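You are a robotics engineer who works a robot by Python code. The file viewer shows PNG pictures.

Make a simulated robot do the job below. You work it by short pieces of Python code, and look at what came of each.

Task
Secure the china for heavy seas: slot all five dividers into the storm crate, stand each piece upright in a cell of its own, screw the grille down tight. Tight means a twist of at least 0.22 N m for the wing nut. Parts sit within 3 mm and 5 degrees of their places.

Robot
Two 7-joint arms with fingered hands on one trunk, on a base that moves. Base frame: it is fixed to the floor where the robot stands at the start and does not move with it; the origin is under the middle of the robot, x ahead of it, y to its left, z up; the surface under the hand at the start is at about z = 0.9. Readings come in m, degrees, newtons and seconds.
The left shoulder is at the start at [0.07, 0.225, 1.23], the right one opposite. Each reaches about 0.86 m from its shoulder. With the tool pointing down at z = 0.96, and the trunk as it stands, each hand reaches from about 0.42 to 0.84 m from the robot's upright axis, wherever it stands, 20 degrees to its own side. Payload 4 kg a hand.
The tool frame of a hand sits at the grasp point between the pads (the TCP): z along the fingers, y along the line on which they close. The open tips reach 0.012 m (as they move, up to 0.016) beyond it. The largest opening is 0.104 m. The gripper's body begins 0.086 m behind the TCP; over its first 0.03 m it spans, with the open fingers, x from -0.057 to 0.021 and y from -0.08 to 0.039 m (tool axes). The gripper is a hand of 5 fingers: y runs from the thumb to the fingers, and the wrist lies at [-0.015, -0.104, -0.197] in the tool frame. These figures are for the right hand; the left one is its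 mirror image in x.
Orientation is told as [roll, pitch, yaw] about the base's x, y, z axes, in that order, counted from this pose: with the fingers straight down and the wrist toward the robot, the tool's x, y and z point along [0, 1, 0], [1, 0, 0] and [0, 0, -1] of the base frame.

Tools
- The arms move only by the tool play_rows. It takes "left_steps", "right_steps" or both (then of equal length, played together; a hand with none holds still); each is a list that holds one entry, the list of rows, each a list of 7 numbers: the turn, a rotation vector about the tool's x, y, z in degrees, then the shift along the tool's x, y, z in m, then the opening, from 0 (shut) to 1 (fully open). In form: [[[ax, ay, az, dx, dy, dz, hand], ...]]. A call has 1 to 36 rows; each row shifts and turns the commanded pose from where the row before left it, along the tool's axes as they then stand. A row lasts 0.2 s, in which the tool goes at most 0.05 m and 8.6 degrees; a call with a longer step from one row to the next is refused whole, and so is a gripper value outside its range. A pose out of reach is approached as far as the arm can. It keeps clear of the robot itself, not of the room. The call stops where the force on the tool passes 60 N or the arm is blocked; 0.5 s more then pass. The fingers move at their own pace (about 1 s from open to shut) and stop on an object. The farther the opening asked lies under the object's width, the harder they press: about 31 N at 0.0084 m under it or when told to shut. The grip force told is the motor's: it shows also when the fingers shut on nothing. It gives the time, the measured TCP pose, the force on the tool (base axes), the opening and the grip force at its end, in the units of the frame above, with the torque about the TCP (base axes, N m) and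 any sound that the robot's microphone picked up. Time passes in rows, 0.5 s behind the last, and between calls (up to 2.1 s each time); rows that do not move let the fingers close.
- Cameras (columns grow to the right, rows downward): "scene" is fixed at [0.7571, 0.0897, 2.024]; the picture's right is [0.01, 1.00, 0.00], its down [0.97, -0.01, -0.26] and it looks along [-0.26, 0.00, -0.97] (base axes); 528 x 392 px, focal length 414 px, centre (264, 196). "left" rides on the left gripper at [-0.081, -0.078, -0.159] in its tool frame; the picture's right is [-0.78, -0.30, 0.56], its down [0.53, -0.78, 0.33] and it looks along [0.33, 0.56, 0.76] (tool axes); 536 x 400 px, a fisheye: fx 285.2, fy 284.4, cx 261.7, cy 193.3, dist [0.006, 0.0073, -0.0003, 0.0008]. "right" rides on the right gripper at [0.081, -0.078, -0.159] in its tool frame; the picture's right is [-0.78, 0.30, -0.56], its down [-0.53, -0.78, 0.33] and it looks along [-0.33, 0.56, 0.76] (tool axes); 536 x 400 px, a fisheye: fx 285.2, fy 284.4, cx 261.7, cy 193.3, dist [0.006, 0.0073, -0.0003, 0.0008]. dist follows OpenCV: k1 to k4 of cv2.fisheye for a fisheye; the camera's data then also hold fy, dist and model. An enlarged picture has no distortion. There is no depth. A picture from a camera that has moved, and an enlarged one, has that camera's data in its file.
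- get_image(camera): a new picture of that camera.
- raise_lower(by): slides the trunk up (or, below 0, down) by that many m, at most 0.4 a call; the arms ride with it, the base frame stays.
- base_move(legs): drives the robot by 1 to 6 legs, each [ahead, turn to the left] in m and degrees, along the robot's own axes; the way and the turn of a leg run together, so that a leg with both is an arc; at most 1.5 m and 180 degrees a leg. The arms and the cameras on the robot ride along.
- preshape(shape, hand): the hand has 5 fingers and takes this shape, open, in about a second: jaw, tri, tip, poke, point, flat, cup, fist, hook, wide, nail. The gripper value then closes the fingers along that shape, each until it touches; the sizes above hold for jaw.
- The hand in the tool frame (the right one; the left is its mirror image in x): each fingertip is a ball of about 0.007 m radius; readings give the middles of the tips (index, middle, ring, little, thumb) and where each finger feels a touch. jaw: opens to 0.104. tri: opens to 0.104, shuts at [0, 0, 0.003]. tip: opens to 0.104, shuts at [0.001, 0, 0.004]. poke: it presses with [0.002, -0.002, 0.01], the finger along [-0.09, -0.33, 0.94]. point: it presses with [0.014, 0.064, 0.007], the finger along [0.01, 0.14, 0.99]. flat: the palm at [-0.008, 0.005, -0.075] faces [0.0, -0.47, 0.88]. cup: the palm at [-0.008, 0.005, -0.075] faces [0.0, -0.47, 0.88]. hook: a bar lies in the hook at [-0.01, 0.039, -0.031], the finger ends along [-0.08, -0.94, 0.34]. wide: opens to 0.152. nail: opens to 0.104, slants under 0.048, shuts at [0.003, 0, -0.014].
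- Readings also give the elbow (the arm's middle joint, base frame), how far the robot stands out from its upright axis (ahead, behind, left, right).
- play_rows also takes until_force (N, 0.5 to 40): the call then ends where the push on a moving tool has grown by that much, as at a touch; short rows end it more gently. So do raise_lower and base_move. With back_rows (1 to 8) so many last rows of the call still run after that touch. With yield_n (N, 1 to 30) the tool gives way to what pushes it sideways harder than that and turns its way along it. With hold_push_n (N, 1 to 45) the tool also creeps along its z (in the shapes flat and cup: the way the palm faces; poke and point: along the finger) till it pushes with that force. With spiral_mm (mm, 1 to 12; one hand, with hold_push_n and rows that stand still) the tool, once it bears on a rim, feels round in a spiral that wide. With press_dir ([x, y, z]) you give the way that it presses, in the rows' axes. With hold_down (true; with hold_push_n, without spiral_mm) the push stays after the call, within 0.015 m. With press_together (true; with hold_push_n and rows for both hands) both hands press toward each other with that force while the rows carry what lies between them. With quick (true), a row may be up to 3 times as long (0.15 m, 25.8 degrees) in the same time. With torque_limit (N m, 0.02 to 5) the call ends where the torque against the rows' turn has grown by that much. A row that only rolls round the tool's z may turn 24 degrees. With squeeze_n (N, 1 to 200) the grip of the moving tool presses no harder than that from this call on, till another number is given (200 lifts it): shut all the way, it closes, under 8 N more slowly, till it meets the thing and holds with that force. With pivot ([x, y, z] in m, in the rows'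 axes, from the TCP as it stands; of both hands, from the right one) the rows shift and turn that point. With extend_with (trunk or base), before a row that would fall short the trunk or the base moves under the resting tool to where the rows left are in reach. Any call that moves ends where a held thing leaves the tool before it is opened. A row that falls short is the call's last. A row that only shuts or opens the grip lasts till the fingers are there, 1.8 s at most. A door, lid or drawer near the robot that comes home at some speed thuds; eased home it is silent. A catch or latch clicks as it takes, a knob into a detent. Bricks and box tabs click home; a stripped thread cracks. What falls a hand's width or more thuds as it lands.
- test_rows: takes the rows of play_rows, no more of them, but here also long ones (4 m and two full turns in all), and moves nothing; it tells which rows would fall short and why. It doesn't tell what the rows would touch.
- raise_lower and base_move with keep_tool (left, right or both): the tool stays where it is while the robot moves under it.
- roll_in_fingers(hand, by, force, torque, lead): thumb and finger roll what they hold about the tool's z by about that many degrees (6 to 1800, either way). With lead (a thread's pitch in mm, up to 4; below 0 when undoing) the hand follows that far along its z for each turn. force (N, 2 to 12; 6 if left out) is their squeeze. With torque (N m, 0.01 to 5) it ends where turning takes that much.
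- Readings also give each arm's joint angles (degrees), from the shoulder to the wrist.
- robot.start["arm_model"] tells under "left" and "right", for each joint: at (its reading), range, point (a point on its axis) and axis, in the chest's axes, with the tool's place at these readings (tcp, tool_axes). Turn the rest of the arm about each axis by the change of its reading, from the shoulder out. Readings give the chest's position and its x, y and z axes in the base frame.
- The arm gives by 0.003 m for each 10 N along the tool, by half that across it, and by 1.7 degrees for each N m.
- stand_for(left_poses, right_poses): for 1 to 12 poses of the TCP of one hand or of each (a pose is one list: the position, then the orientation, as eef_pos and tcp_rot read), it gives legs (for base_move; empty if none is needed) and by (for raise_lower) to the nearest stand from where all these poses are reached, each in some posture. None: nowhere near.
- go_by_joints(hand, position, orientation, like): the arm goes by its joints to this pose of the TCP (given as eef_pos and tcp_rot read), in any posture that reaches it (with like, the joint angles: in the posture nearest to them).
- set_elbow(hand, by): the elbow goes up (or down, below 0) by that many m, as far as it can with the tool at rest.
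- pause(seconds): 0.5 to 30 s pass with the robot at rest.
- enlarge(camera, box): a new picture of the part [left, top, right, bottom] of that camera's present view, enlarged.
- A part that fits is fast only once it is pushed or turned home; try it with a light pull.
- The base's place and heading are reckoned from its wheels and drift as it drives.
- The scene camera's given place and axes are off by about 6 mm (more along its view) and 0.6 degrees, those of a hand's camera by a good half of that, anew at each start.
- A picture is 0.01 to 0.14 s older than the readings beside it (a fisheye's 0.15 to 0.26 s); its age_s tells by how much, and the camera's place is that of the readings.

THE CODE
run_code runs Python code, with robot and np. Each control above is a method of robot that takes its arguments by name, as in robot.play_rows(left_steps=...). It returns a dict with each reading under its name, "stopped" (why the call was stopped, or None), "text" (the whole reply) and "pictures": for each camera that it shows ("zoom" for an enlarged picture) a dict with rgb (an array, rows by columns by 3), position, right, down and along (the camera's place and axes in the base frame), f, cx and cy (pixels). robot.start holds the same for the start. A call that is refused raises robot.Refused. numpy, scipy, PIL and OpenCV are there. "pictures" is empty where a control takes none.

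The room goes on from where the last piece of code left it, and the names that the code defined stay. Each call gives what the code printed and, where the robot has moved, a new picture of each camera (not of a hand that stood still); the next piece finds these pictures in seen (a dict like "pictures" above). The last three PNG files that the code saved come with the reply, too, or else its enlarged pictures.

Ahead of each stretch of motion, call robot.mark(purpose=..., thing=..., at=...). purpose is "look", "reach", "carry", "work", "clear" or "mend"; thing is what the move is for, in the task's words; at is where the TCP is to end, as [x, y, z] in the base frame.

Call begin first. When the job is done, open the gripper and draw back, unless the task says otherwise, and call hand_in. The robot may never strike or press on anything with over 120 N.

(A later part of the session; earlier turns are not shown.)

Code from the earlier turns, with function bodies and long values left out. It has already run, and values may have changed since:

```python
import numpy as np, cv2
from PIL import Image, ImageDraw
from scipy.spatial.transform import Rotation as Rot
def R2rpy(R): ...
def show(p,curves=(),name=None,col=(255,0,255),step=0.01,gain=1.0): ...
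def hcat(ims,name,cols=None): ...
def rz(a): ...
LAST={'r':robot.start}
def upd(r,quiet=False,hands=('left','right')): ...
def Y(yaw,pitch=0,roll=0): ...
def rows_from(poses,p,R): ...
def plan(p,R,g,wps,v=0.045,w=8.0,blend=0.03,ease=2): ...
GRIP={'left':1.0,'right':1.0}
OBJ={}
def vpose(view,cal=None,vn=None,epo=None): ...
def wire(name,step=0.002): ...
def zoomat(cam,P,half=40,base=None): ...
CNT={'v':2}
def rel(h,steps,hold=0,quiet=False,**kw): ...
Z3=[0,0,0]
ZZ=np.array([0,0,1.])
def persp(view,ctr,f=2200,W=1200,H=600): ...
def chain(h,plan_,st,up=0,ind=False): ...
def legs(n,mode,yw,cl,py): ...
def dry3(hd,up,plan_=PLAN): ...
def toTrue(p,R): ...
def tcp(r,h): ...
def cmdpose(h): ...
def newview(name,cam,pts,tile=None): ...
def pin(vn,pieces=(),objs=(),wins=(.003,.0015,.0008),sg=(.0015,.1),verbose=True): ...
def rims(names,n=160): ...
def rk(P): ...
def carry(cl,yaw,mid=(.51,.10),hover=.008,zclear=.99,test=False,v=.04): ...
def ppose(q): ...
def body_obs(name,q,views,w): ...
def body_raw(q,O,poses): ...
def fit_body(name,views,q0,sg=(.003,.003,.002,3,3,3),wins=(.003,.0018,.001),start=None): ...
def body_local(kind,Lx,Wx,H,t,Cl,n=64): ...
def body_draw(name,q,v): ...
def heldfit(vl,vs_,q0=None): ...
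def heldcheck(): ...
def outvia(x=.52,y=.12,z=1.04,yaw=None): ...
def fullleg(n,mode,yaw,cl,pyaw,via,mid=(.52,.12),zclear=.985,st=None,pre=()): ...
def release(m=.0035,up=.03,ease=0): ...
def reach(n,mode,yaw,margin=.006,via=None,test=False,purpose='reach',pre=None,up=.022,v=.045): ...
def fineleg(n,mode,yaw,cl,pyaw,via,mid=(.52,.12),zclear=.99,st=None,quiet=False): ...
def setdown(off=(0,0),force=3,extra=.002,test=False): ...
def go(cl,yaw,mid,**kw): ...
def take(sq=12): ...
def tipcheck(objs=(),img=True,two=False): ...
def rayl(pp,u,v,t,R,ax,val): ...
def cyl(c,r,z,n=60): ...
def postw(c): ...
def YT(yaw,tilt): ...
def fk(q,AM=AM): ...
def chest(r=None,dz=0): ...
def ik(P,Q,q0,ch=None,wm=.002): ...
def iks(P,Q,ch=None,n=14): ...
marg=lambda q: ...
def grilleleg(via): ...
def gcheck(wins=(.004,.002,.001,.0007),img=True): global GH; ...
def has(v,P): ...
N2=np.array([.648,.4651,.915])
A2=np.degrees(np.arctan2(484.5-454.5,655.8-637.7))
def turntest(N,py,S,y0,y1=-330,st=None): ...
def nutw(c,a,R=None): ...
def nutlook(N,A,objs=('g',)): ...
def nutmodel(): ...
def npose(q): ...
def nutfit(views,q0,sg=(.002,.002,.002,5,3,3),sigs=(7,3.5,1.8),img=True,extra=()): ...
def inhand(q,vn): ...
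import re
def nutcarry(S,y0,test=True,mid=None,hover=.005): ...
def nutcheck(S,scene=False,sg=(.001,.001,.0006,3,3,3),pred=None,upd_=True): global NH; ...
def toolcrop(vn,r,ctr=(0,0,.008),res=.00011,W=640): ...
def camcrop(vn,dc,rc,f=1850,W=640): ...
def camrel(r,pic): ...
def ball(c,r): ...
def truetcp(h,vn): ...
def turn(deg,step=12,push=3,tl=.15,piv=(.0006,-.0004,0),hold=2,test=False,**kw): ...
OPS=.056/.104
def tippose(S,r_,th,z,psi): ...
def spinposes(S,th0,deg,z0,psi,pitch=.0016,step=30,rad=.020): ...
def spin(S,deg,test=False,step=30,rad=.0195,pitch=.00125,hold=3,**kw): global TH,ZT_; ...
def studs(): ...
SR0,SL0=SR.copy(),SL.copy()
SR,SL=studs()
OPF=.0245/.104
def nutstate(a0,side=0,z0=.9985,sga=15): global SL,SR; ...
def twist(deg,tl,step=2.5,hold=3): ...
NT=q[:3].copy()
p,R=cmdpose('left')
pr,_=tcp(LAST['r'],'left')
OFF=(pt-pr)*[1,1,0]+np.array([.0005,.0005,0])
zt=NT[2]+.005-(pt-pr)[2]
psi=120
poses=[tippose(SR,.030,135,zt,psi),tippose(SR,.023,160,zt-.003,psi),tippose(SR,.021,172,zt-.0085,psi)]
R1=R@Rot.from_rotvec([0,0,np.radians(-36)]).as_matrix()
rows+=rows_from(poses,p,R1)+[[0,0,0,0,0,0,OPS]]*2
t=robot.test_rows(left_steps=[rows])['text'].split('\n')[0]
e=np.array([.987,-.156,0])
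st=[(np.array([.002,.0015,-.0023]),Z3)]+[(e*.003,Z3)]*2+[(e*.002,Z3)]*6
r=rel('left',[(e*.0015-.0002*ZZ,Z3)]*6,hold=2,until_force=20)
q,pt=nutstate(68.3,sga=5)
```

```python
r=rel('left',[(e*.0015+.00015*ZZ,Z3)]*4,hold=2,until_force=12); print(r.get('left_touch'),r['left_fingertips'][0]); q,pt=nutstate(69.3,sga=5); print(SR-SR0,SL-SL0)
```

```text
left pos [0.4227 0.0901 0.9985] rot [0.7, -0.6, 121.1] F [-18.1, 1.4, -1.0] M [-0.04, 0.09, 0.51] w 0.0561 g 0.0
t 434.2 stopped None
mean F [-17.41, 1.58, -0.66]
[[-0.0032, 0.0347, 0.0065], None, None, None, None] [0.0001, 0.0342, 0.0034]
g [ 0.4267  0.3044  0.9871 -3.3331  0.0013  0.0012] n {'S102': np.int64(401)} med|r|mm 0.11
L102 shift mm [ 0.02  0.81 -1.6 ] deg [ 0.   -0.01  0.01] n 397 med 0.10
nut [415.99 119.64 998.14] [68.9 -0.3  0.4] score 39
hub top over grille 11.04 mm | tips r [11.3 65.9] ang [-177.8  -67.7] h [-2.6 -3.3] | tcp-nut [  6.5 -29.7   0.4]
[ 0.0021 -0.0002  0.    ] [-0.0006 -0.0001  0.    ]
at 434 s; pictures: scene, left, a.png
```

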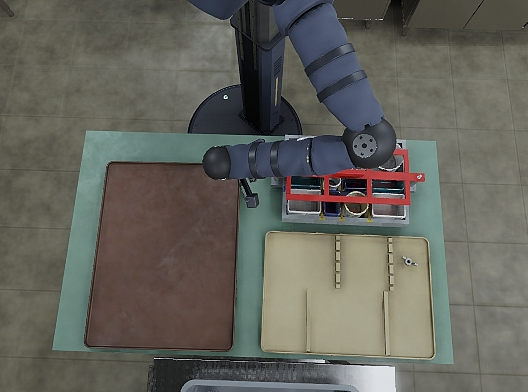

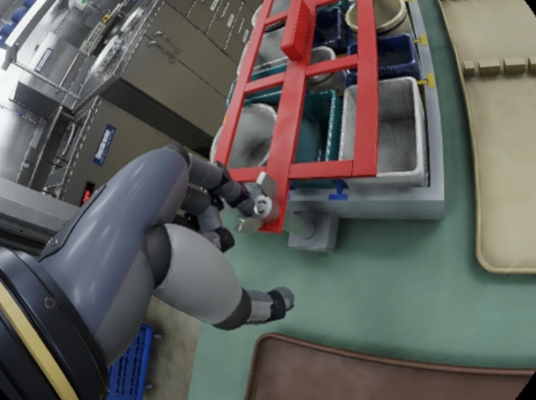

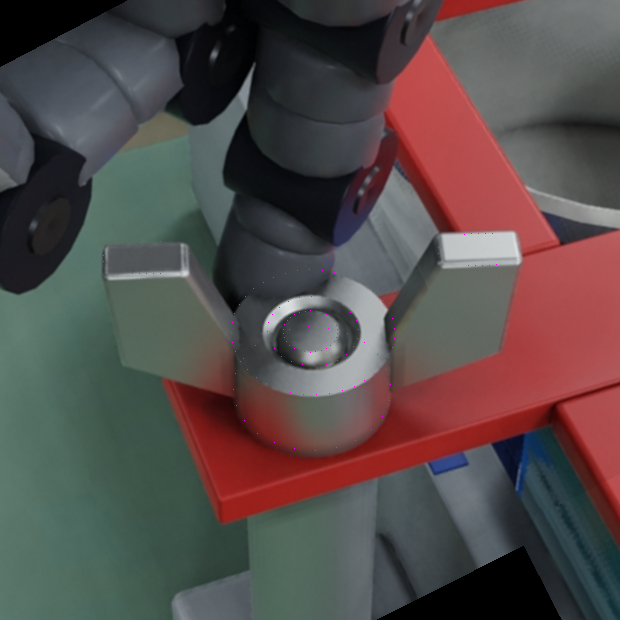

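```python
p,R=cmdpose('left'); print(p,R2rpy(R),LAST['r']['left_joint angles'])
g2=N2+[0,0,.0095]
def toN2(yend,stp=8.2):
    pre=[(p-e*.012,Y(120),OPS),(p-e*.016+[0,0,.012],Y(120),OPS),(p-e*.012+[0,0,.035],Y(120),OPS)]
    n=max(2,int(np.ceil(abs(yend+240)/100))+1); a=p-e*.012+[0,0,.05]; b=np.r_[g2[:2],1.035]
    wps=[(a+(b-a)*i/n,Y(-240+(yend+240)*i/n),OPS) for i in range(1,n+1)]+[(g2+[0,0,.024],Y(yend),OPS)]
    return pre+plan(pre[-1][0],pre[-1][1],OPS,wps,.045,stp,.025,0)
for yend in (A2-360,A2):
    P=toN2(yend); Ps=P if len(P)<=26 else P[:3]+P[4:-1:2]+P[-1:]
    for y0 in ((-120,-180) if yend<0 else (A2,0)):
        h=SL+[0,0,.016]; W=[(g2,Y(yend),.5),(np.r_[g2[:2],1.04],Y(yend),.5),((np.r_[g2[:2],1.04]+h+[0,0,.025])/2,Y((yend+y0)/2),.5),(h+[0,0,.025],Y(y0),.5),(h,Y(y0),.5)]+[(h,Y(y0-60*i),.5) for i in (1,2,3,4)]
        t=robot.test_rows(left_steps=[rows_from(Ps+W,p,R)])['text'].split('\n')[0]; print(round(yend),y0,len(P),len(Ps),t[:170])
```

```text
[0.4321 0.088  0.9983] [  0.       0.     120.0093] [48.2, 68.6, -86.0, 116.3, -98.5, 97.2, 33.2]
-301 -120 15 15 every row is in reach
-301 -180 15 15 every row is in reach
59 58.89601912842802 42 23 every row is in reach
59 0 42 23 every row is in reach
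at 434 s; pictures: scene
```

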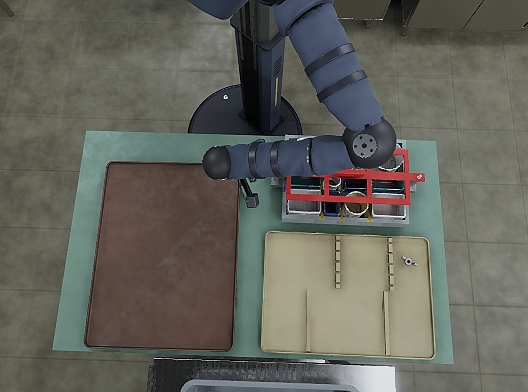

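```python
op=.054/.104; yend=A2-360
pre=[(p-e*.011,Y(120),OPS),(p-e*.020+[0,0,.003],Y(120),OPS),(p-e*.021+[0,0,.02],Y(120),OPS)]
wps=[(p-e*.018+[0,0,.055],Y(120),OPS),(np.r_[g2[:2]-[.02,.03],1.04],Y(A2+3),op),(g2+[0,0,.06]-[.0015,.002,0],Y(A2),op),(g2+[0,0,.024]-[.0015,.002,0],Y(A2),op)]
P=pre+plan(pre[-1][0],pre[-1][1],OPS,wps,.045,8.2,.025,2); rows=rows_from(P,p,R)+[[0,0,0,0,0,0,op]]*3
t=robot.test_rows(left_steps=[rows+[[0,0,0,0,0,.024,op]]])['text'].split('\n')[0]; print(len(rows),t)
def nutlook2(N,A):
    CNT['v']+=1; vn='L%d'%CNT['v']; newview(vn,'left',np.vstack([cyl(N,.045,N[2]+.01,10),[N]]),tile=100)
    q=nutfit([vn],np.r_[N,A,0,0],sg=(.003,.003,.0001,3,.1,.1),sigs=(14,7,3.5,1.8),img=False)
    pt,Rt=truetcp('left',vn); W=pt+np.array(LAST['r']['left_fingertips'])@Rt.T
    print('tips in nut frame',((W[[0,4]]-q[:3])@rz(q[3])*1000).round(1),R2rpy(Rt))
    dist=np.linalg.norm(vpose(vn)[0]-N); show(persp(vn,N+[0,0,.008],f=dist/.00013,W=1000,H=850),[nutw(q[:3],q[3]),W[[0,4]]],'a.png'); return q,vn
if 'every row' in t:
    robot.mark(purpose='reach',thing='wing nut',at=rk(g2))
    r=upd(robot.play_rows(left_steps=[rows]),hands=('left',)); GRIP['left']=op; print(r['left_joint angles']); q,vn=nutlook2(N2,A2)
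```

```text
21 every row is in reach
left pos [0.6484 0.4659 0.9483] rot [-0.1, 0.1, 58.9] F [0.5, -1.3, 0.3] M [-0.03, 0.01, 0.02] w 0.0546 g 0.0
t 438.5 stopped None
[39.3, 92.5, -107.4, 73.5, -130.5, 31.3, -50.7]
nut [646.83 466.24 915.  ] [58.8 -0.   0. ] score 40
tips in nut frame [[ 33.3  -0.8  29.9]
 [-35.8  -0.4  30.2]] [-0.2304  0.0986 58.8203]
at 439 s; pictures: scene, right, left, a.png
```

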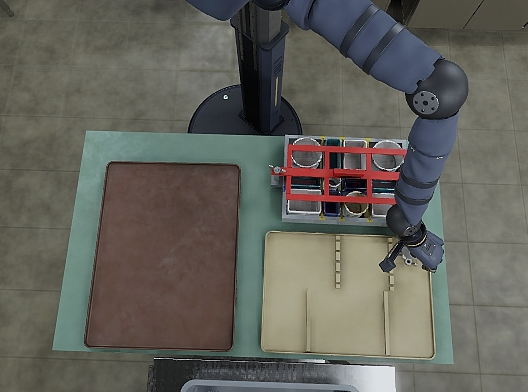

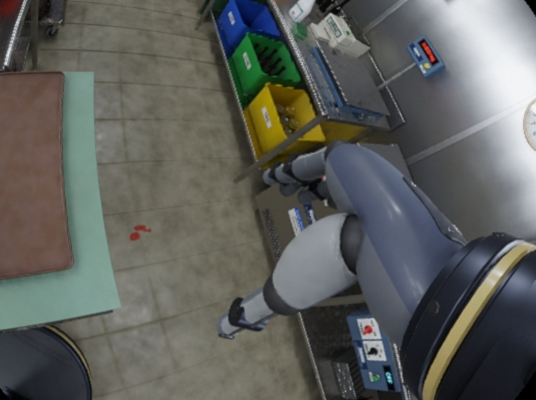

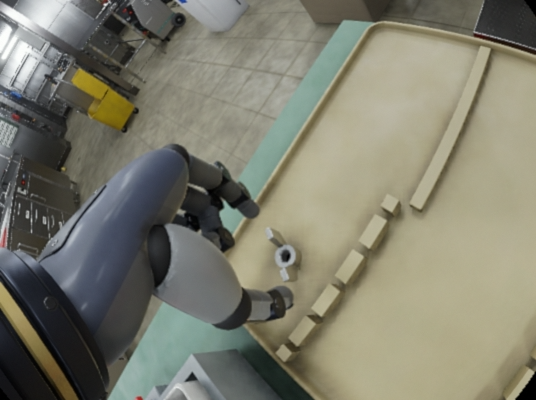

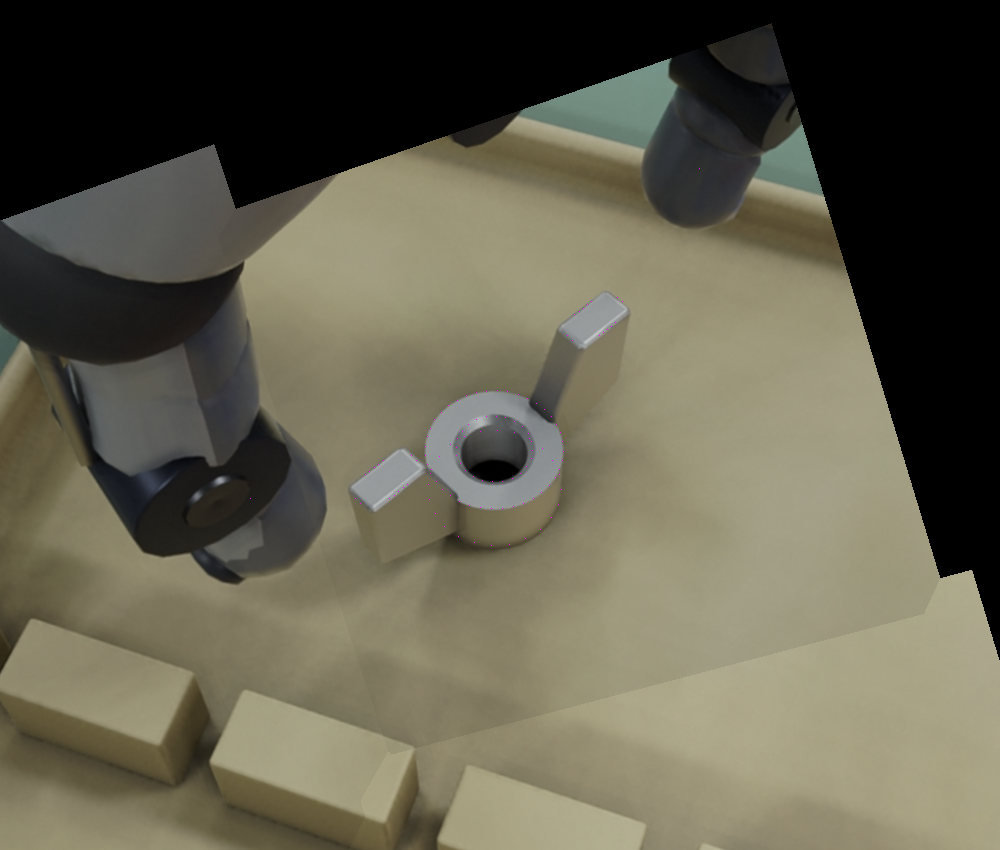

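```python
d=rz(A2)@np.array([.0008,.0005,0])
r=rel('left',[(d/2-.003*ZZ,Z3)]*2+[(-.0056*ZZ,Z3)]*3,hold=3,until_force=3); q,vn=nutlook2(q[:3],A2)
```

```text
left pos [0.6478 0.4661 0.9258] rot [-0.1, 0.1, 58.9] F [0.2, 0.1, -0.2] M [0.02, -0.01, 0.0] w 0.0546 g 0.0
t 440.3 stopped None
mean F [0.06, 0.08, 0.23]
nut [646.21 466.79 915.02] [58.5 -0.   0. ] score 39
tips in nut frame [[ 33.5  -0.5   7.4]
 [-35.6  -0.4   7.6]] [-0.164  -0.0442 58.7764]
at 440 s; pictures: scene, left, a.png
```

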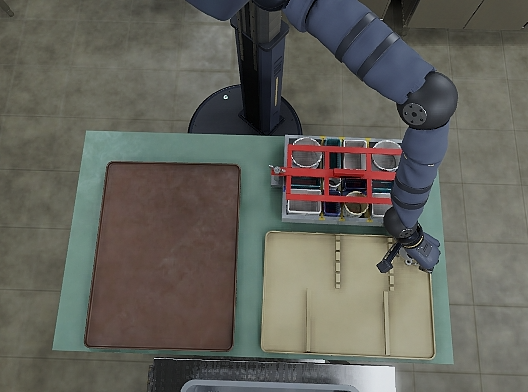

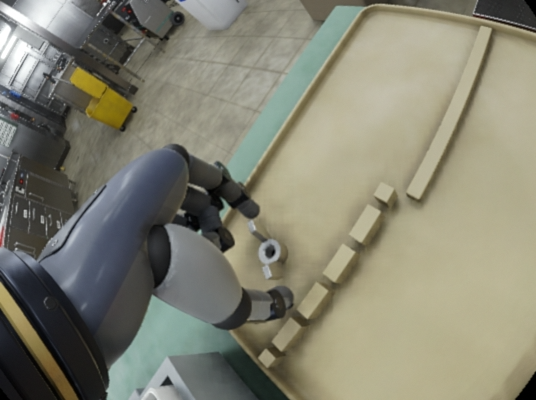

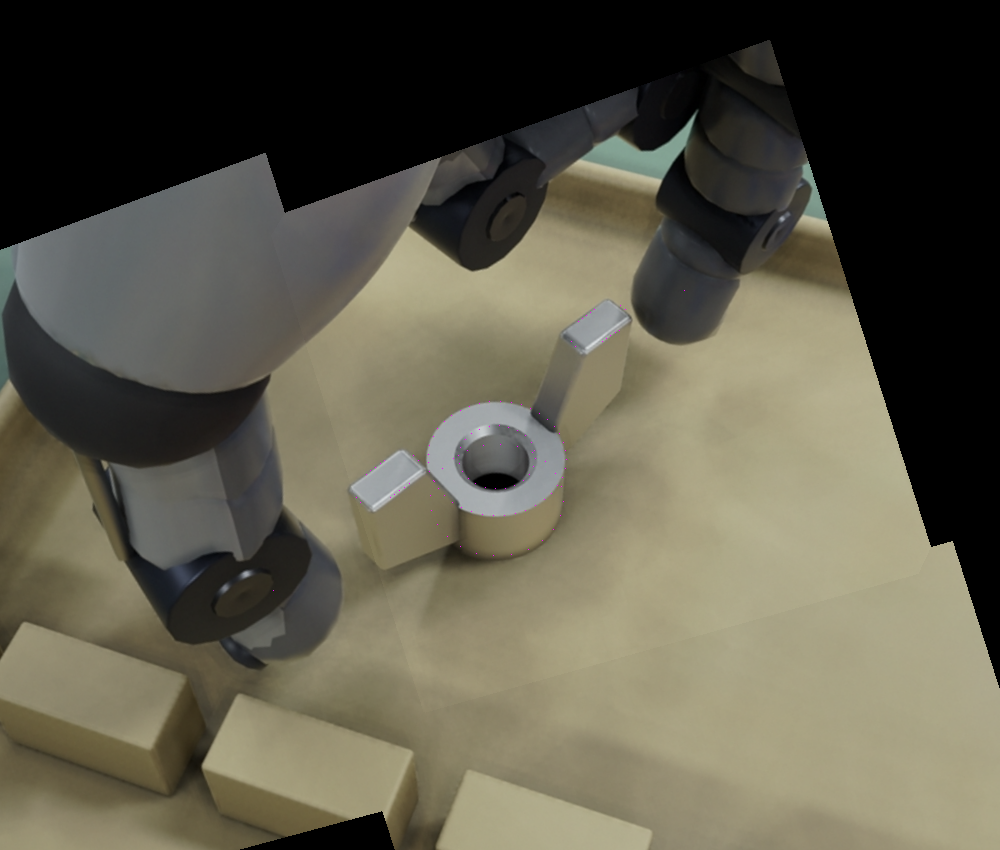

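```python
r=upd(robot.play_rows(left_steps=[[[0,0,0,0,0,.001,op],[0,0,0,0,0,0,0],[0,0,0,0,0,0,0]]],squeeze_n=8),hands=('left',)); GRIP['left']=0
print([r['left_fingertips'][i] for i in (0,4)],r['left_touch']); q,vn=nutlook2(q[:3],A2); NH=inhand(q,vn); print(NH[0]*1000)
def nutcarry2(y0,test=True,hover=.005):
    S=SL; p,R=cmdpose('left'); Q=Y(y0); h=S+[0,0,hover+.011]-Q@NH[0]-np.array([.0015,.0012,0]); zc=1.04; ya=A2-360
    wps=[(np.r_[p[:2],zc],Y(ya+(y0-ya)*.25),0),(np.r_[(p[:2]+h[:2])/2,zc],Y(ya+(y0-ya)*.6),0),(np.r_[h[:2],zc],Q,0),(h,Q,0)]
    A=[(p+[0,0,.012],R,0)]+plan(p+[0,0,.012],R,0,wps,.04,8,.025,2); n=36-len(A); ys=y0-np.arange(1,n+1)*20
    t=robot.test_rows(left_steps=[rows_from(A+[(h-[0,0,.009],Y(y),0) for y in ys],p,R)])['text'].split('\n')[0]; m=re.search(r'row (\d+)',t)
    print('y0',y0,len(A),'turn',(20*(int(m.group(1))-len(A)-1) if m else '>=%d'%(20*n)),t[t.find('('):][:90])
    if test or (m and int(m.group(1))<=len(A)+3): return None
    robot.mark(purpose='carry',thing='wing nut',at=rk(h-[0,0,hover+.004]))
    return upd(robot.play_rows(left_steps=[rows_from(A,p,R)+[[0]*7]*3]),hands=('left',))
for y0 in (A2-360,-270,-240,-210): nutcarry2(y0)
```

```text
left pos [0.6489 0.4662 0.9238] rot [-0.1, 0.1, 58.9] F [0.0, 0.6, -0.3] M [0.02, 0.0, -0.01] w 0.0381 g 7.8
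t 442.2 stopped None
[[0.0001, 0.0248, 0.0042], [-0.0002, -0.0282, 0.0026]] [[-0.0001, 0.0219, 0.0039], None, None, None, [0.0004, -0.0215, 0.002]]
nut [645.65 464.21 915.02] [58. -0.  0.] score 37
tips in nut frame [[ 25.   -0.9   5.3]
 [-28.   -1.9   7. ]] [-0.3204  0.0709 58.8589]
[ 1.3497 -0.1383  9.5305]
y0 -301.103980871572 12 turn 120 (row 19: joint 3, 5 at its end (1 is at the shoulder); short by 0.001 m and 16.0 degrees; 
y0 -270 12 turn 140 (row 20: joint 3, 5 at its end (1 is at the shoulder); short by 0.001 m and 7.0 degrees; a
y0 -240 12 turn 180 (row 22: joint 3, 5 at its end (1 is at the shoulder); short by 0.001 m and 16.0 degrees; 
y0 -210 15 turn 200 (row 26: joint 3, 5 at its end (1 is at the shoulder); short by 0.002 m and 7.0 degrees; a
at 442 s; pictures: scene, left, a.png
```

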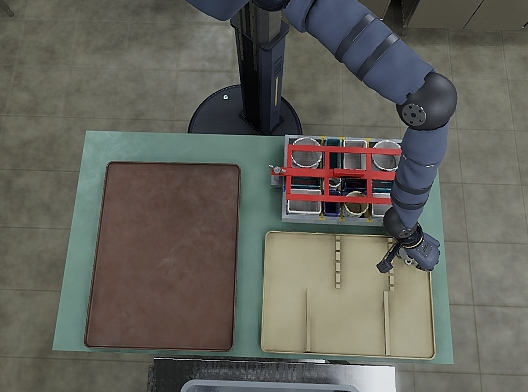

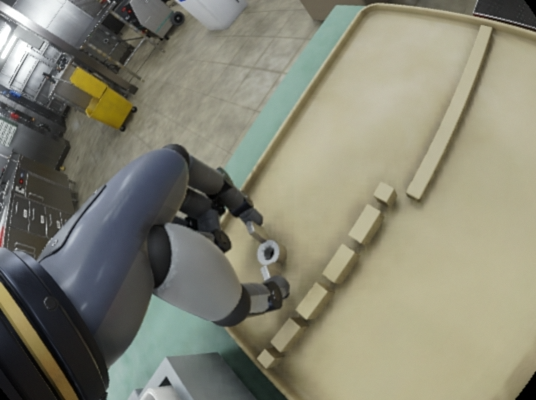

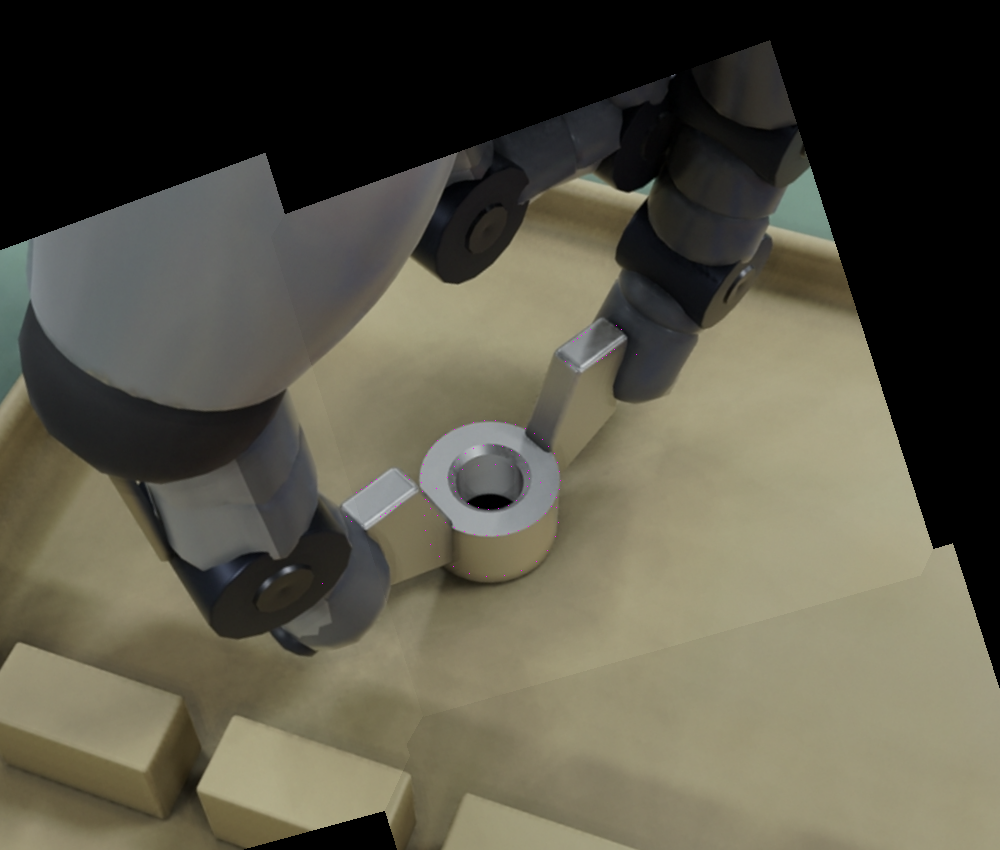

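```python
def nutcheck(side,scene=False,sg=(.001,.001,.0004,3,3,3)):
    S=studs()[side]; CNT['v']+=1; vn='L%d'%CNT['v']; newview(vn,'left',np.vstack([wire('g',.015),cyl(S,.035,S[2]+.015,8),[S]]),tile=100); pin(vn,[],('g',)); vs=[vn]
    zg=OBJ['g']['p'][2]; S[2]=zg+.0109
    if scene: vs.append('S%d'%CNT['v']); newview(vs[1],'scene',np.vstack([cyl(S,.03,S[2]+.015,8),[S]]),tile=45)
    pt,Rt=truetcp('left',vn); t=pt+Rt@NH[0]; Rn=Rt@NH[1]; e_=Rot.from_matrix(Rn).as_euler('ZYX',degrees=True); rv=np.degrees(Rot.from_matrix(Rn@rz(-e_[0])).as_rotvec()); pred=np.r_[t,e_[0],rv[:2]]
    q=nutfit(vs,pred,sg=sg,extra=[cyl(S,.003,S[2],30),cyl(S,.004,S[2]-.001,30),cyl(S,.004,zg,30)])
    t,R=npose(q); b=t-R[:,2]*.011; print('nut bottom - stud top mm',((b-S)*1000).round(2),'| in hand',(inhand(q,vn)[0]*1000).round(2),'| tcp-stud',((pt-S)*1000).round(2),R2rpy(Rt).round(1))
    return q
r=nutcarry2(-190,test=False)
if r is not None: print(r['left_touch'],r['left_joint angles']); q=nutcheck(1,scene=True)
```

```text
y0 -190 18 turn 220 (row 30: joint 3, 5 at its end (1 is at the shoulder); short by 0.002 m and 7.0 degrees; a
left pos [0.4376 0.4915 1.0242] rot [0.0, -0.3, 169.7] F [1.4, 1.0, -0.7] M [0.03, -0.01, 0.0] w 0.0378 g 8.0
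t 446.5 stopped None
[[0.0013, 0.0213, 0.0038], None, None, None, [-0.0001, -0.0218, 0.0024]] [50.6, 109.2, -115.3, 80.1, -64.9, 70.4, -12.7]
L106 shift mm [ 1.82  1.26 -1.14] deg [ 0.04 -0.03 -0.05] n 263 med 0.07
nut [ 438.13  489.9  1014.23] [169.7  -1.1  -0.6] score 50
nut bottom - stud top mm [0.83 0.92 5.24] | in hand [1.5  0.04 9.67] | tcp-stud [ 1.07  2.57 25.9 ] [ -0.1  -0.3 169.6]
at 447 s; pictures: scene, left, a.png
```

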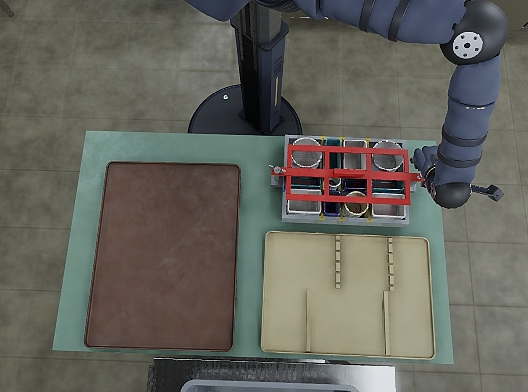

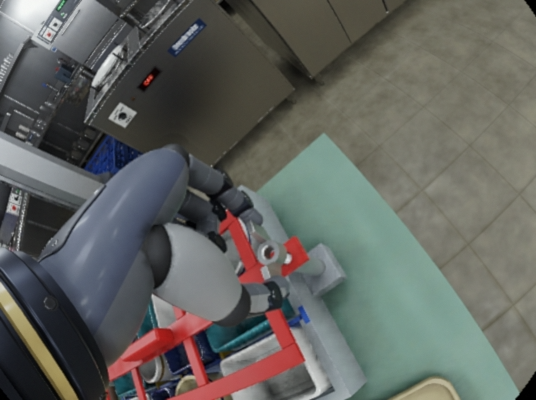

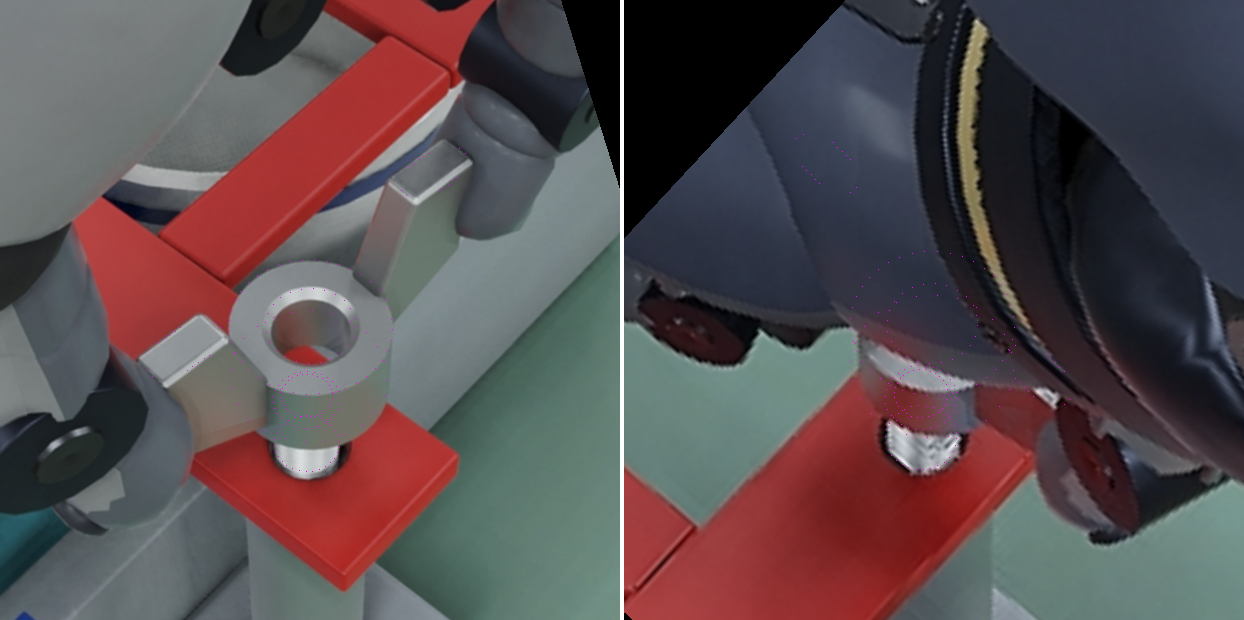

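```python
st=[(np.array([-.0003,-.00035,-.001]),Z3)]*2+[(-.001*ZZ,Z3)]*11
r=rel('left',st,hold=2,until_force=3); print(r['left_touch']); q=nutcheck(1)
```

```text
left pos [0.4385 0.4893 1.0125] rot [-0.1, -0.2, 170.0] F [-0.2, 0.8, 1.9] M [0.01, 0.01, 0.02] w 0.0378 g 8.6
t 450.0 stopped stopped in row 15 (left hand): the force on the tool changed by as much as was asked; the commanded pose now lies on the row's line, as far along as the tool got
mean F [-0.14, 1.38, 1.62]
[[0.0004, 0.0211, 0.004], None, None, None, [0.0008, -0.0221, 0.0019]]
L107 shift mm [1.43 0.7  0.63] deg [ 0.01 -0.   -0.12] n 243 med 0.08
nut [ 436.81  488.27 1002.51] [169.5  -1.4  -0.3] score 41
nut bottom - stud top mm [-0.55 -0.77 -6.48] | in hand [1.4  0.33 9.35] | tcp-stud [-0.03  0.8  13.87] [ -0.2  -0.1 169.8]
at 450 s; pictures: scene, left, a.png
```

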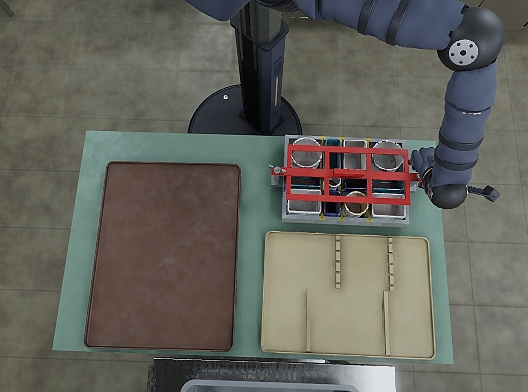

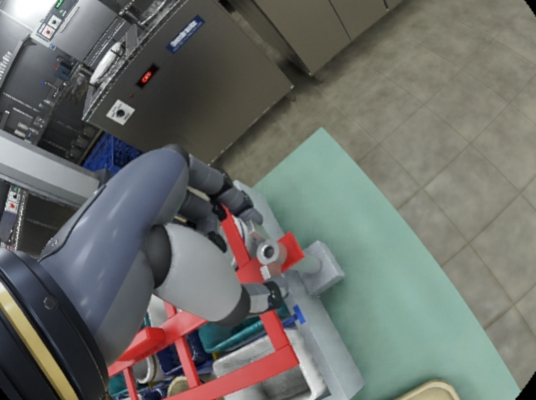

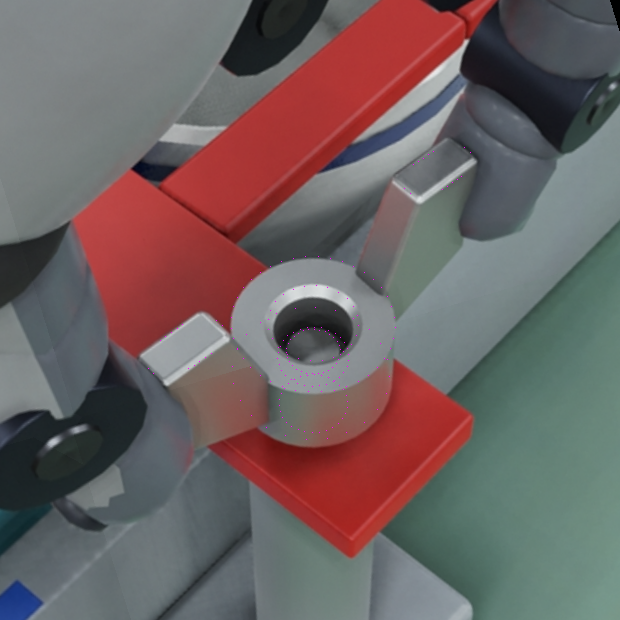

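```python
robot.mark(purpose='work',thing='wing nut',at=rk(SL+[0,0,.014]))
r=turn(210,step=14,piv=(.0008,-.0002,0))
if r is not None: q,pt=nutstate(169.5-210,side=1,z0=1.003,sga=5)
```

```text
every row is in reach
left pos [0.3873 0.5386 1.03  ] rot [9.3, -1.4, 56.4] F [0.2, -0.2, 0.5] M [0.0, 0.04, 0.02] w 0.0205 g 7.9
t 452.5 stopped stopped in row 10 (left hand): the held thing left the tool; the commanded pose is now the measured one
Traceback (most recent call last):
  File "code211", line 2, in <module>
    r=turn(210,step=14,piv=(.0008,-.0002,0))
  File "code191", line 7, in turn
    r=upd(robot.play_rows(left_steps=[rows],pivot=list(piv),**kw),hands=('left',)); print(r['left_touch'],r.get('left_mean force'),r['left_joint angles']); print([l for l in r['text'].split('\n') if any(w in l for w in ('sound','heard','click','crack','allow','push'))]); return r
                                                                                          ~^^^^^^^^^^^^^^
KeyError: 'left_touch'
at 452 s; pictures: scene, right, left
```

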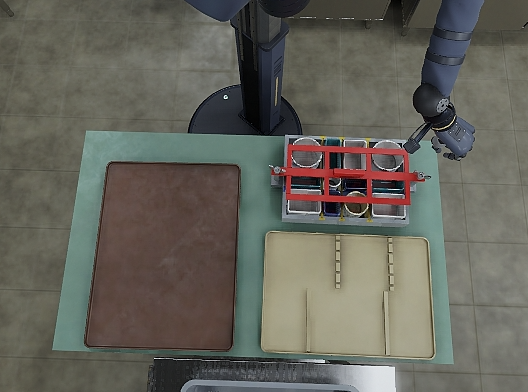

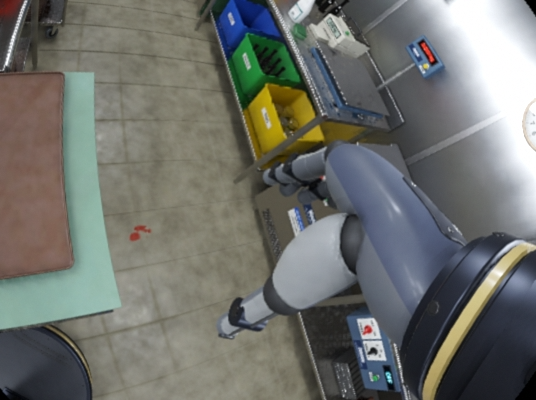

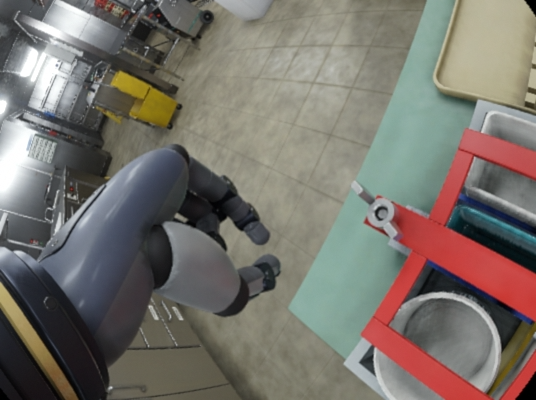

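```python
print(LAST['r']['text'])
r=upd(robot.pause(seconds=.6),hands=('left',)); print(r['left_joint angles'])
q,pt=nutstate(70,side=1,z0=1.003,sga=25); print(SR-SR0,SL-SL0)
z=zoomat('left',SL+[0,0,.004],45); z2=zoomat('scene',SL+[0,0,.004],22); hcat([Image.fromarray(np.array(x['rgb']).astype(np.uint8)).resize((700,700),Image.LANCZOS) for x in (z,z2)],'b.png')
```

```text
time: 452.5
left_eef_pos: [0.3873, 0.5386, 1.03]
left_tcp_rot: [9.3, -1.4, 56.4]
left_ft_force: [0.2, -0.2, 0.5]
left_moment: [0.0, 0.04, 0.02]
left_width: 0.0205
left_grip_force: 7.9
left_shape: tip
left_fingertips: [[-0.0016, 0.0089, 0.0007], [0.0086, -0.0029, -0.059], [0.0256, -0.0048, -0.0655], [0.0368, -0.0047, -0.071], [-0.0011, -0.0122, 0.0008]]
left_joint angles: [75.9, 145.0, -132.6, 110.6, -157.7, 44.8, -73.0]
left_elbow: [0.1464, 0.4422, 1.4692]
right_eef_pos: [0.2986, -0.4838, 1.3633]
right_tcp_rot: [0.0, 0.3, -42.0]
right_ft_force: [1.1, -0.1, 0.0]
right_moment: [0.01, 0.03, -0.01]
right_width: 0.1035
right_grip_force: 0.0
right_shape: jaw
right_fingertips: [[0.0061, 0.0582, 0.0031], [-0.0106, 0.0592, 0.0039], [-0.0288, 0.0599, 0.0003], [-0.0431, 0.0574, -0.0189], [-0.0005, -0.0593, 0.0022]]
right_joint angles: [87.7, 40.7, -59.9, 110.1, -116.6, 101.2, -121.1]
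right_elbow: [-0.0392, -0.5412, 1.4176]
left joints allow a turn about the tool's z of: [0.0, -360.0]
trunk travel left (down, up): [-0.913, 0.027]
robot x, y, heading: [-0.0018, 0.0026, -42.4]
stands out: [0.623, 0.27, 0.703, 0.502]
chest position: [0.0037, -0.0022, 1.4174]
chest axes: [[0.7421, -0.6702, -0.0027], [0.6702, 0.7421, -0.0007], [0.0024, -0.0013, 1.0]]
stopped in row 10 (left hand): the held thing left the tool; the commanded pose is now the measured one
left pos [0.3865 0.5436 1.031 ] rot [9.5, -1.6, 56.7] F [-0.5, -0.3, -0.5] M [0.0, -0.02, -0.04] w 0.0 g 8.1
t 453.7 stopped None
[75.7, 144.9, -132.6, 110.5, -157.6, 45.0, -72.8]
g [ 0.4267  0.3043  0.9871 -3.3355  0.0029  0.0027] n {'S108': np.int64(637)} med|r|mm 0.10
L108 shift mm [ 0.59  1.49 -0.62] deg [ 0.03  0.   -0.04] n 225 med 0.10
nut [ 437.6   488.76 1003.52] [64.  -0.2  0.3] score 45
hub top over grille 16.42 mm | tips r [73.5 72.8] ang [131.9 140.6] h [23.7 24.8] | tcp-nut [-52.4  52.   27.7]
[ 0.002  -0.0003  0.    ] [-0.0006 -0.0001  0.    ]
at 454 s; pictures: scene, left, a.png, b.png
```

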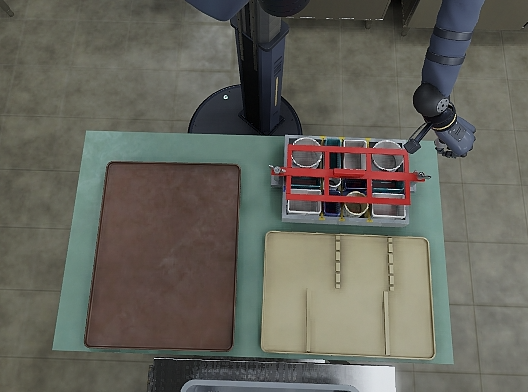

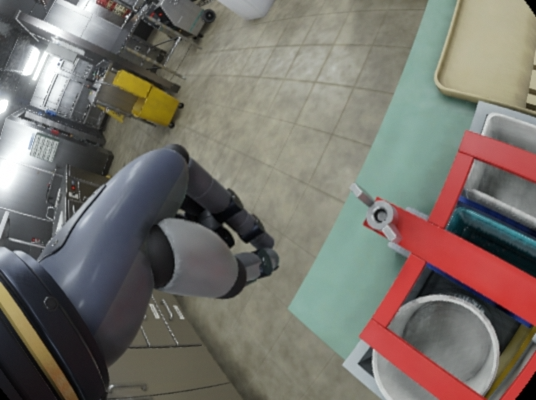

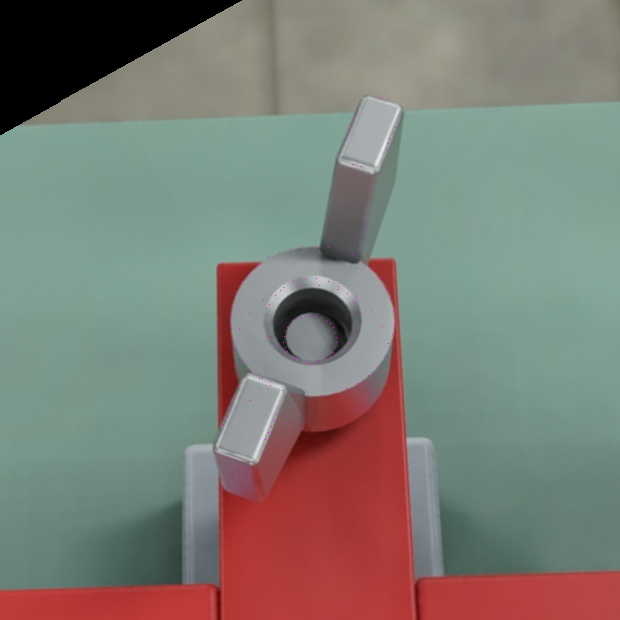

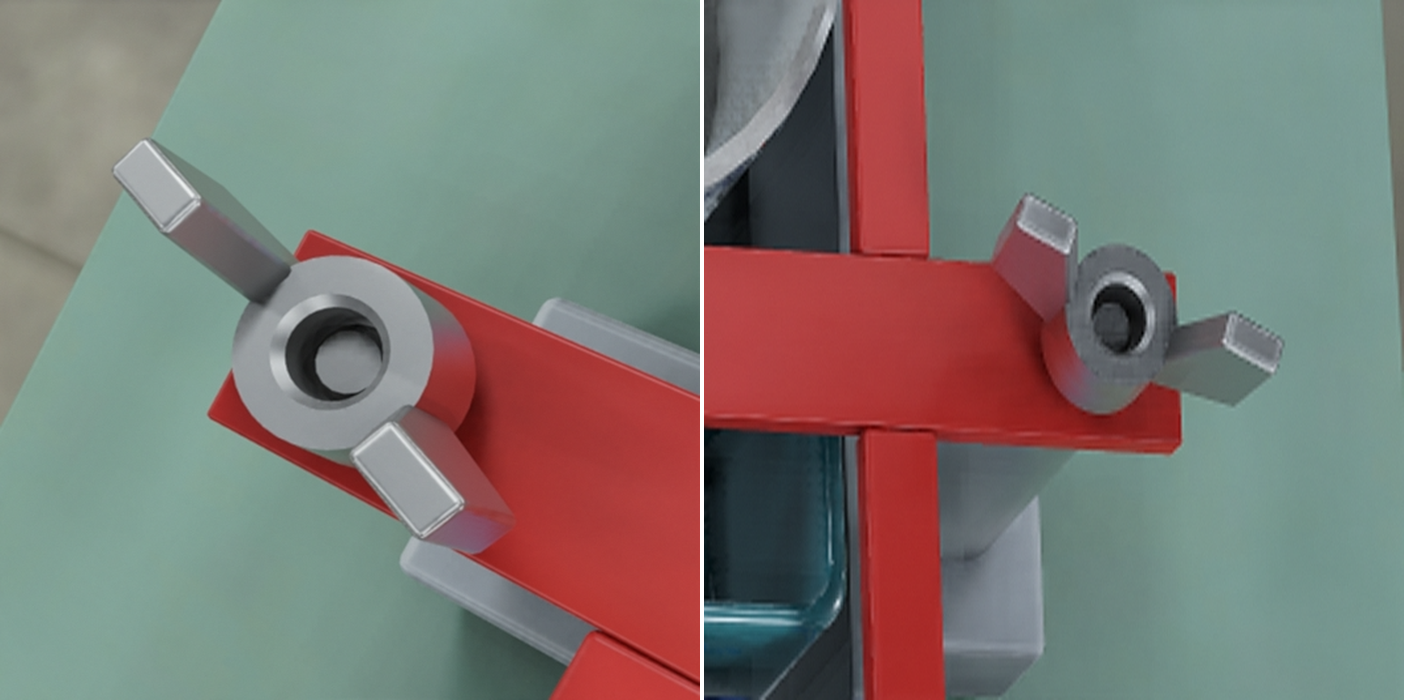

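```python
OFF=np.array([.0015,.0012,0]); psi=-205; ZT_=q[2]+.0008+.006-.0003
p,R=tcp(LAST['r'],'left'); ent=tippose(SL,.021,psi-5,ZT_,psi); top=ent[0]+[0,0,.028]
wps=[(p+[0,0,.014],Y(-285),.2),((p+top)/2+[0,0,.012],Y(-245),OPS),(top,Y(psi),OPS)]
P=plan(p,R,0,wps,.02,7,.012,2); rows=rows_from(P,p,R)+[[0,0,0,0,0,0,OPS]]*3
more=rows_from([ent]+spinposes(SL,psi-5,360,ZT_,psi,step=45),P[-1][0],P[-1][1])
t=robot.test_rows(left_steps=[rows+more])['text'].split('\n')[0]; print(len(rows),t)
if 'every row' in t:
    robot.mark(purpose='mend',thing='wing nut',at=rk(ent[0]))
    r=upd(robot.play_rows(left_steps=[rows]),hands=('left',)); GRIP['left']=OPS; print(r['left_joint angles'],[l for l in r['text'].split('\n') if 'allow' in l],top); q,pt=nutstate(64,side=1,z0=1.0035,sga=5); print(pt-top)
```

```text
20 every row is in reach
left pos [0.4498 0.4834 1.0416] rot [0.1, 0.2, 154.9] F [-0.4, -0.5, 0.4] M [0.01, 0.0, 0.02] w 0.0551 g 0.1
t 457.8 stopped None
[71.5, 116.5, -118.6, 88.1, -88.1, 81.1, -13.7] ["left joints allow a turn about the tool's z of: [260.0, -360.0]"] [0.449  0.4834 1.0425]
g [ 0.4267  0.3043  0.9871 -3.337   0.0047  0.0039] n {'S109': np.int64(631)} med|r|mm 0.10
L109 shift mm [ 1.92  1.18 -1.62] deg [ 0.03 -0.03 -0.1 ] n 328 med 0.09
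nut [ 437.46  488.87 1003.21] [64.   0.2  0.4] score 40
hub top over grille 16.11 mm | tips r [21.  50.3] ang [157.1 -24.7] h [34.2 35.5] | tcp-nut [12.8 -6.  38.8]
[ 0.0013 -0.0006 -0.0005]
at 458 s; pictures: scene, left, a.png
```

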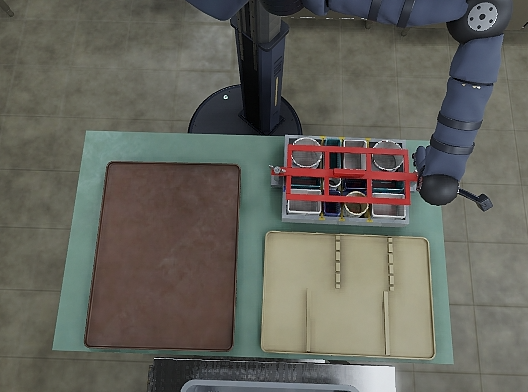

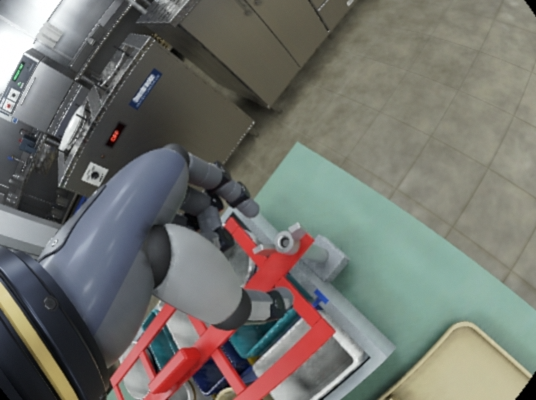

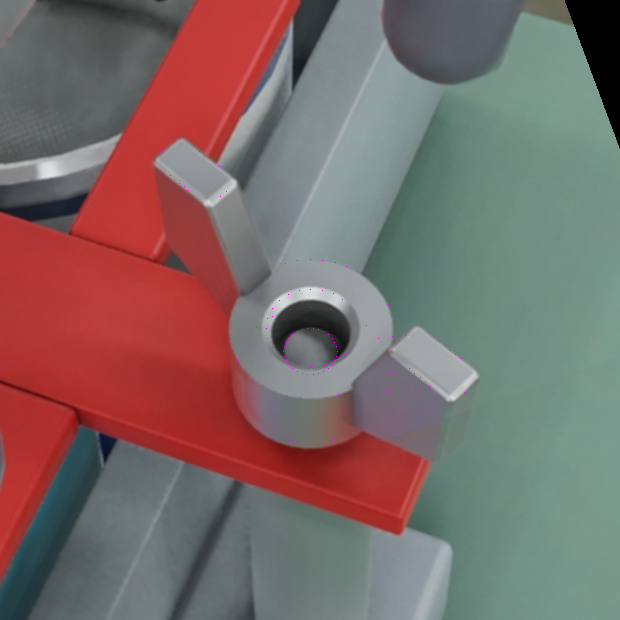

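```python
p,R=cmdpose('left'); TH=psi-5; DEG=870
poses=[(p-ZZ*z,R,OPS) for z in (.008,.019,.027)]+spinposes(SL,TH,DEG,ZT_+.0003,psi,pitch=.00145,step=29,rad=.0195)
rows=rows_from(poses,p,R)+[[0,0,0,0,0,0,OPS]]*3
t=robot.test_rows(left_steps=[rows])['text'].split('\n')[0]; print(len(rows),t,poses[2][0],poses[3][0])
if 'every row' in t:
    robot.mark(purpose='work',thing='wing nut',at=rk(poses[-1][0]))
    r=upd(robot.play_rows(left_steps=[rows]),hands=('left',)); TH-=DEG; ZT_+=.0003-.00145*DEG/360
    print(r.get('left_touch'),r.get('left_mean force'),r['left_joint angles']); q,pt=nutstate(TH-29,side=1,z0=1.0,sga=20); print(SR-SR0,SL-SL0)
```

```text
36 every row is in reach [0.4478 0.4816 1.0162] [0.4571 0.4897 1.0147]
left pos [0.4884 0.4745 1.0103] rot [0.1, 0.0, 154.8] F [0.0, 1.2, 0.1] M [0.02, 0.04, -0.04] w 0.0537 g 0.1
t 465.5 stopped None
[[0.0059, 0.0331, 0.0031], None, None, None, None] [-0.45, 2.08, -0.14] [76.4, 107.0, -126.1, 78.2, -84.1, 78.9, -15.0]
g [ 0.4267  0.3043  0.9871 -3.3363  0.0067  0.0049] n {'S110': np.int64(615)} med|r|mm 0.10
L110 shift mm [ 1.09  0.52 -1.45] deg [ 0.08  0.   -0.04] n 226 med 0.08
nut [437.38 488.98 998.22] [-1109.5    -0.2     0. ] score 15
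hub top over grille 11.11 mm | tips r [21.2 88.8] ang [ -0.9 -19.5] h [7.9 8.9] | tcp-nut [ 50.9 -14.6  12.4]
[ 0.002  -0.0003  0.    ] [-0.0006 -0.0001  0.    ]
at 466 s; pictures: scene, left, a.png
```

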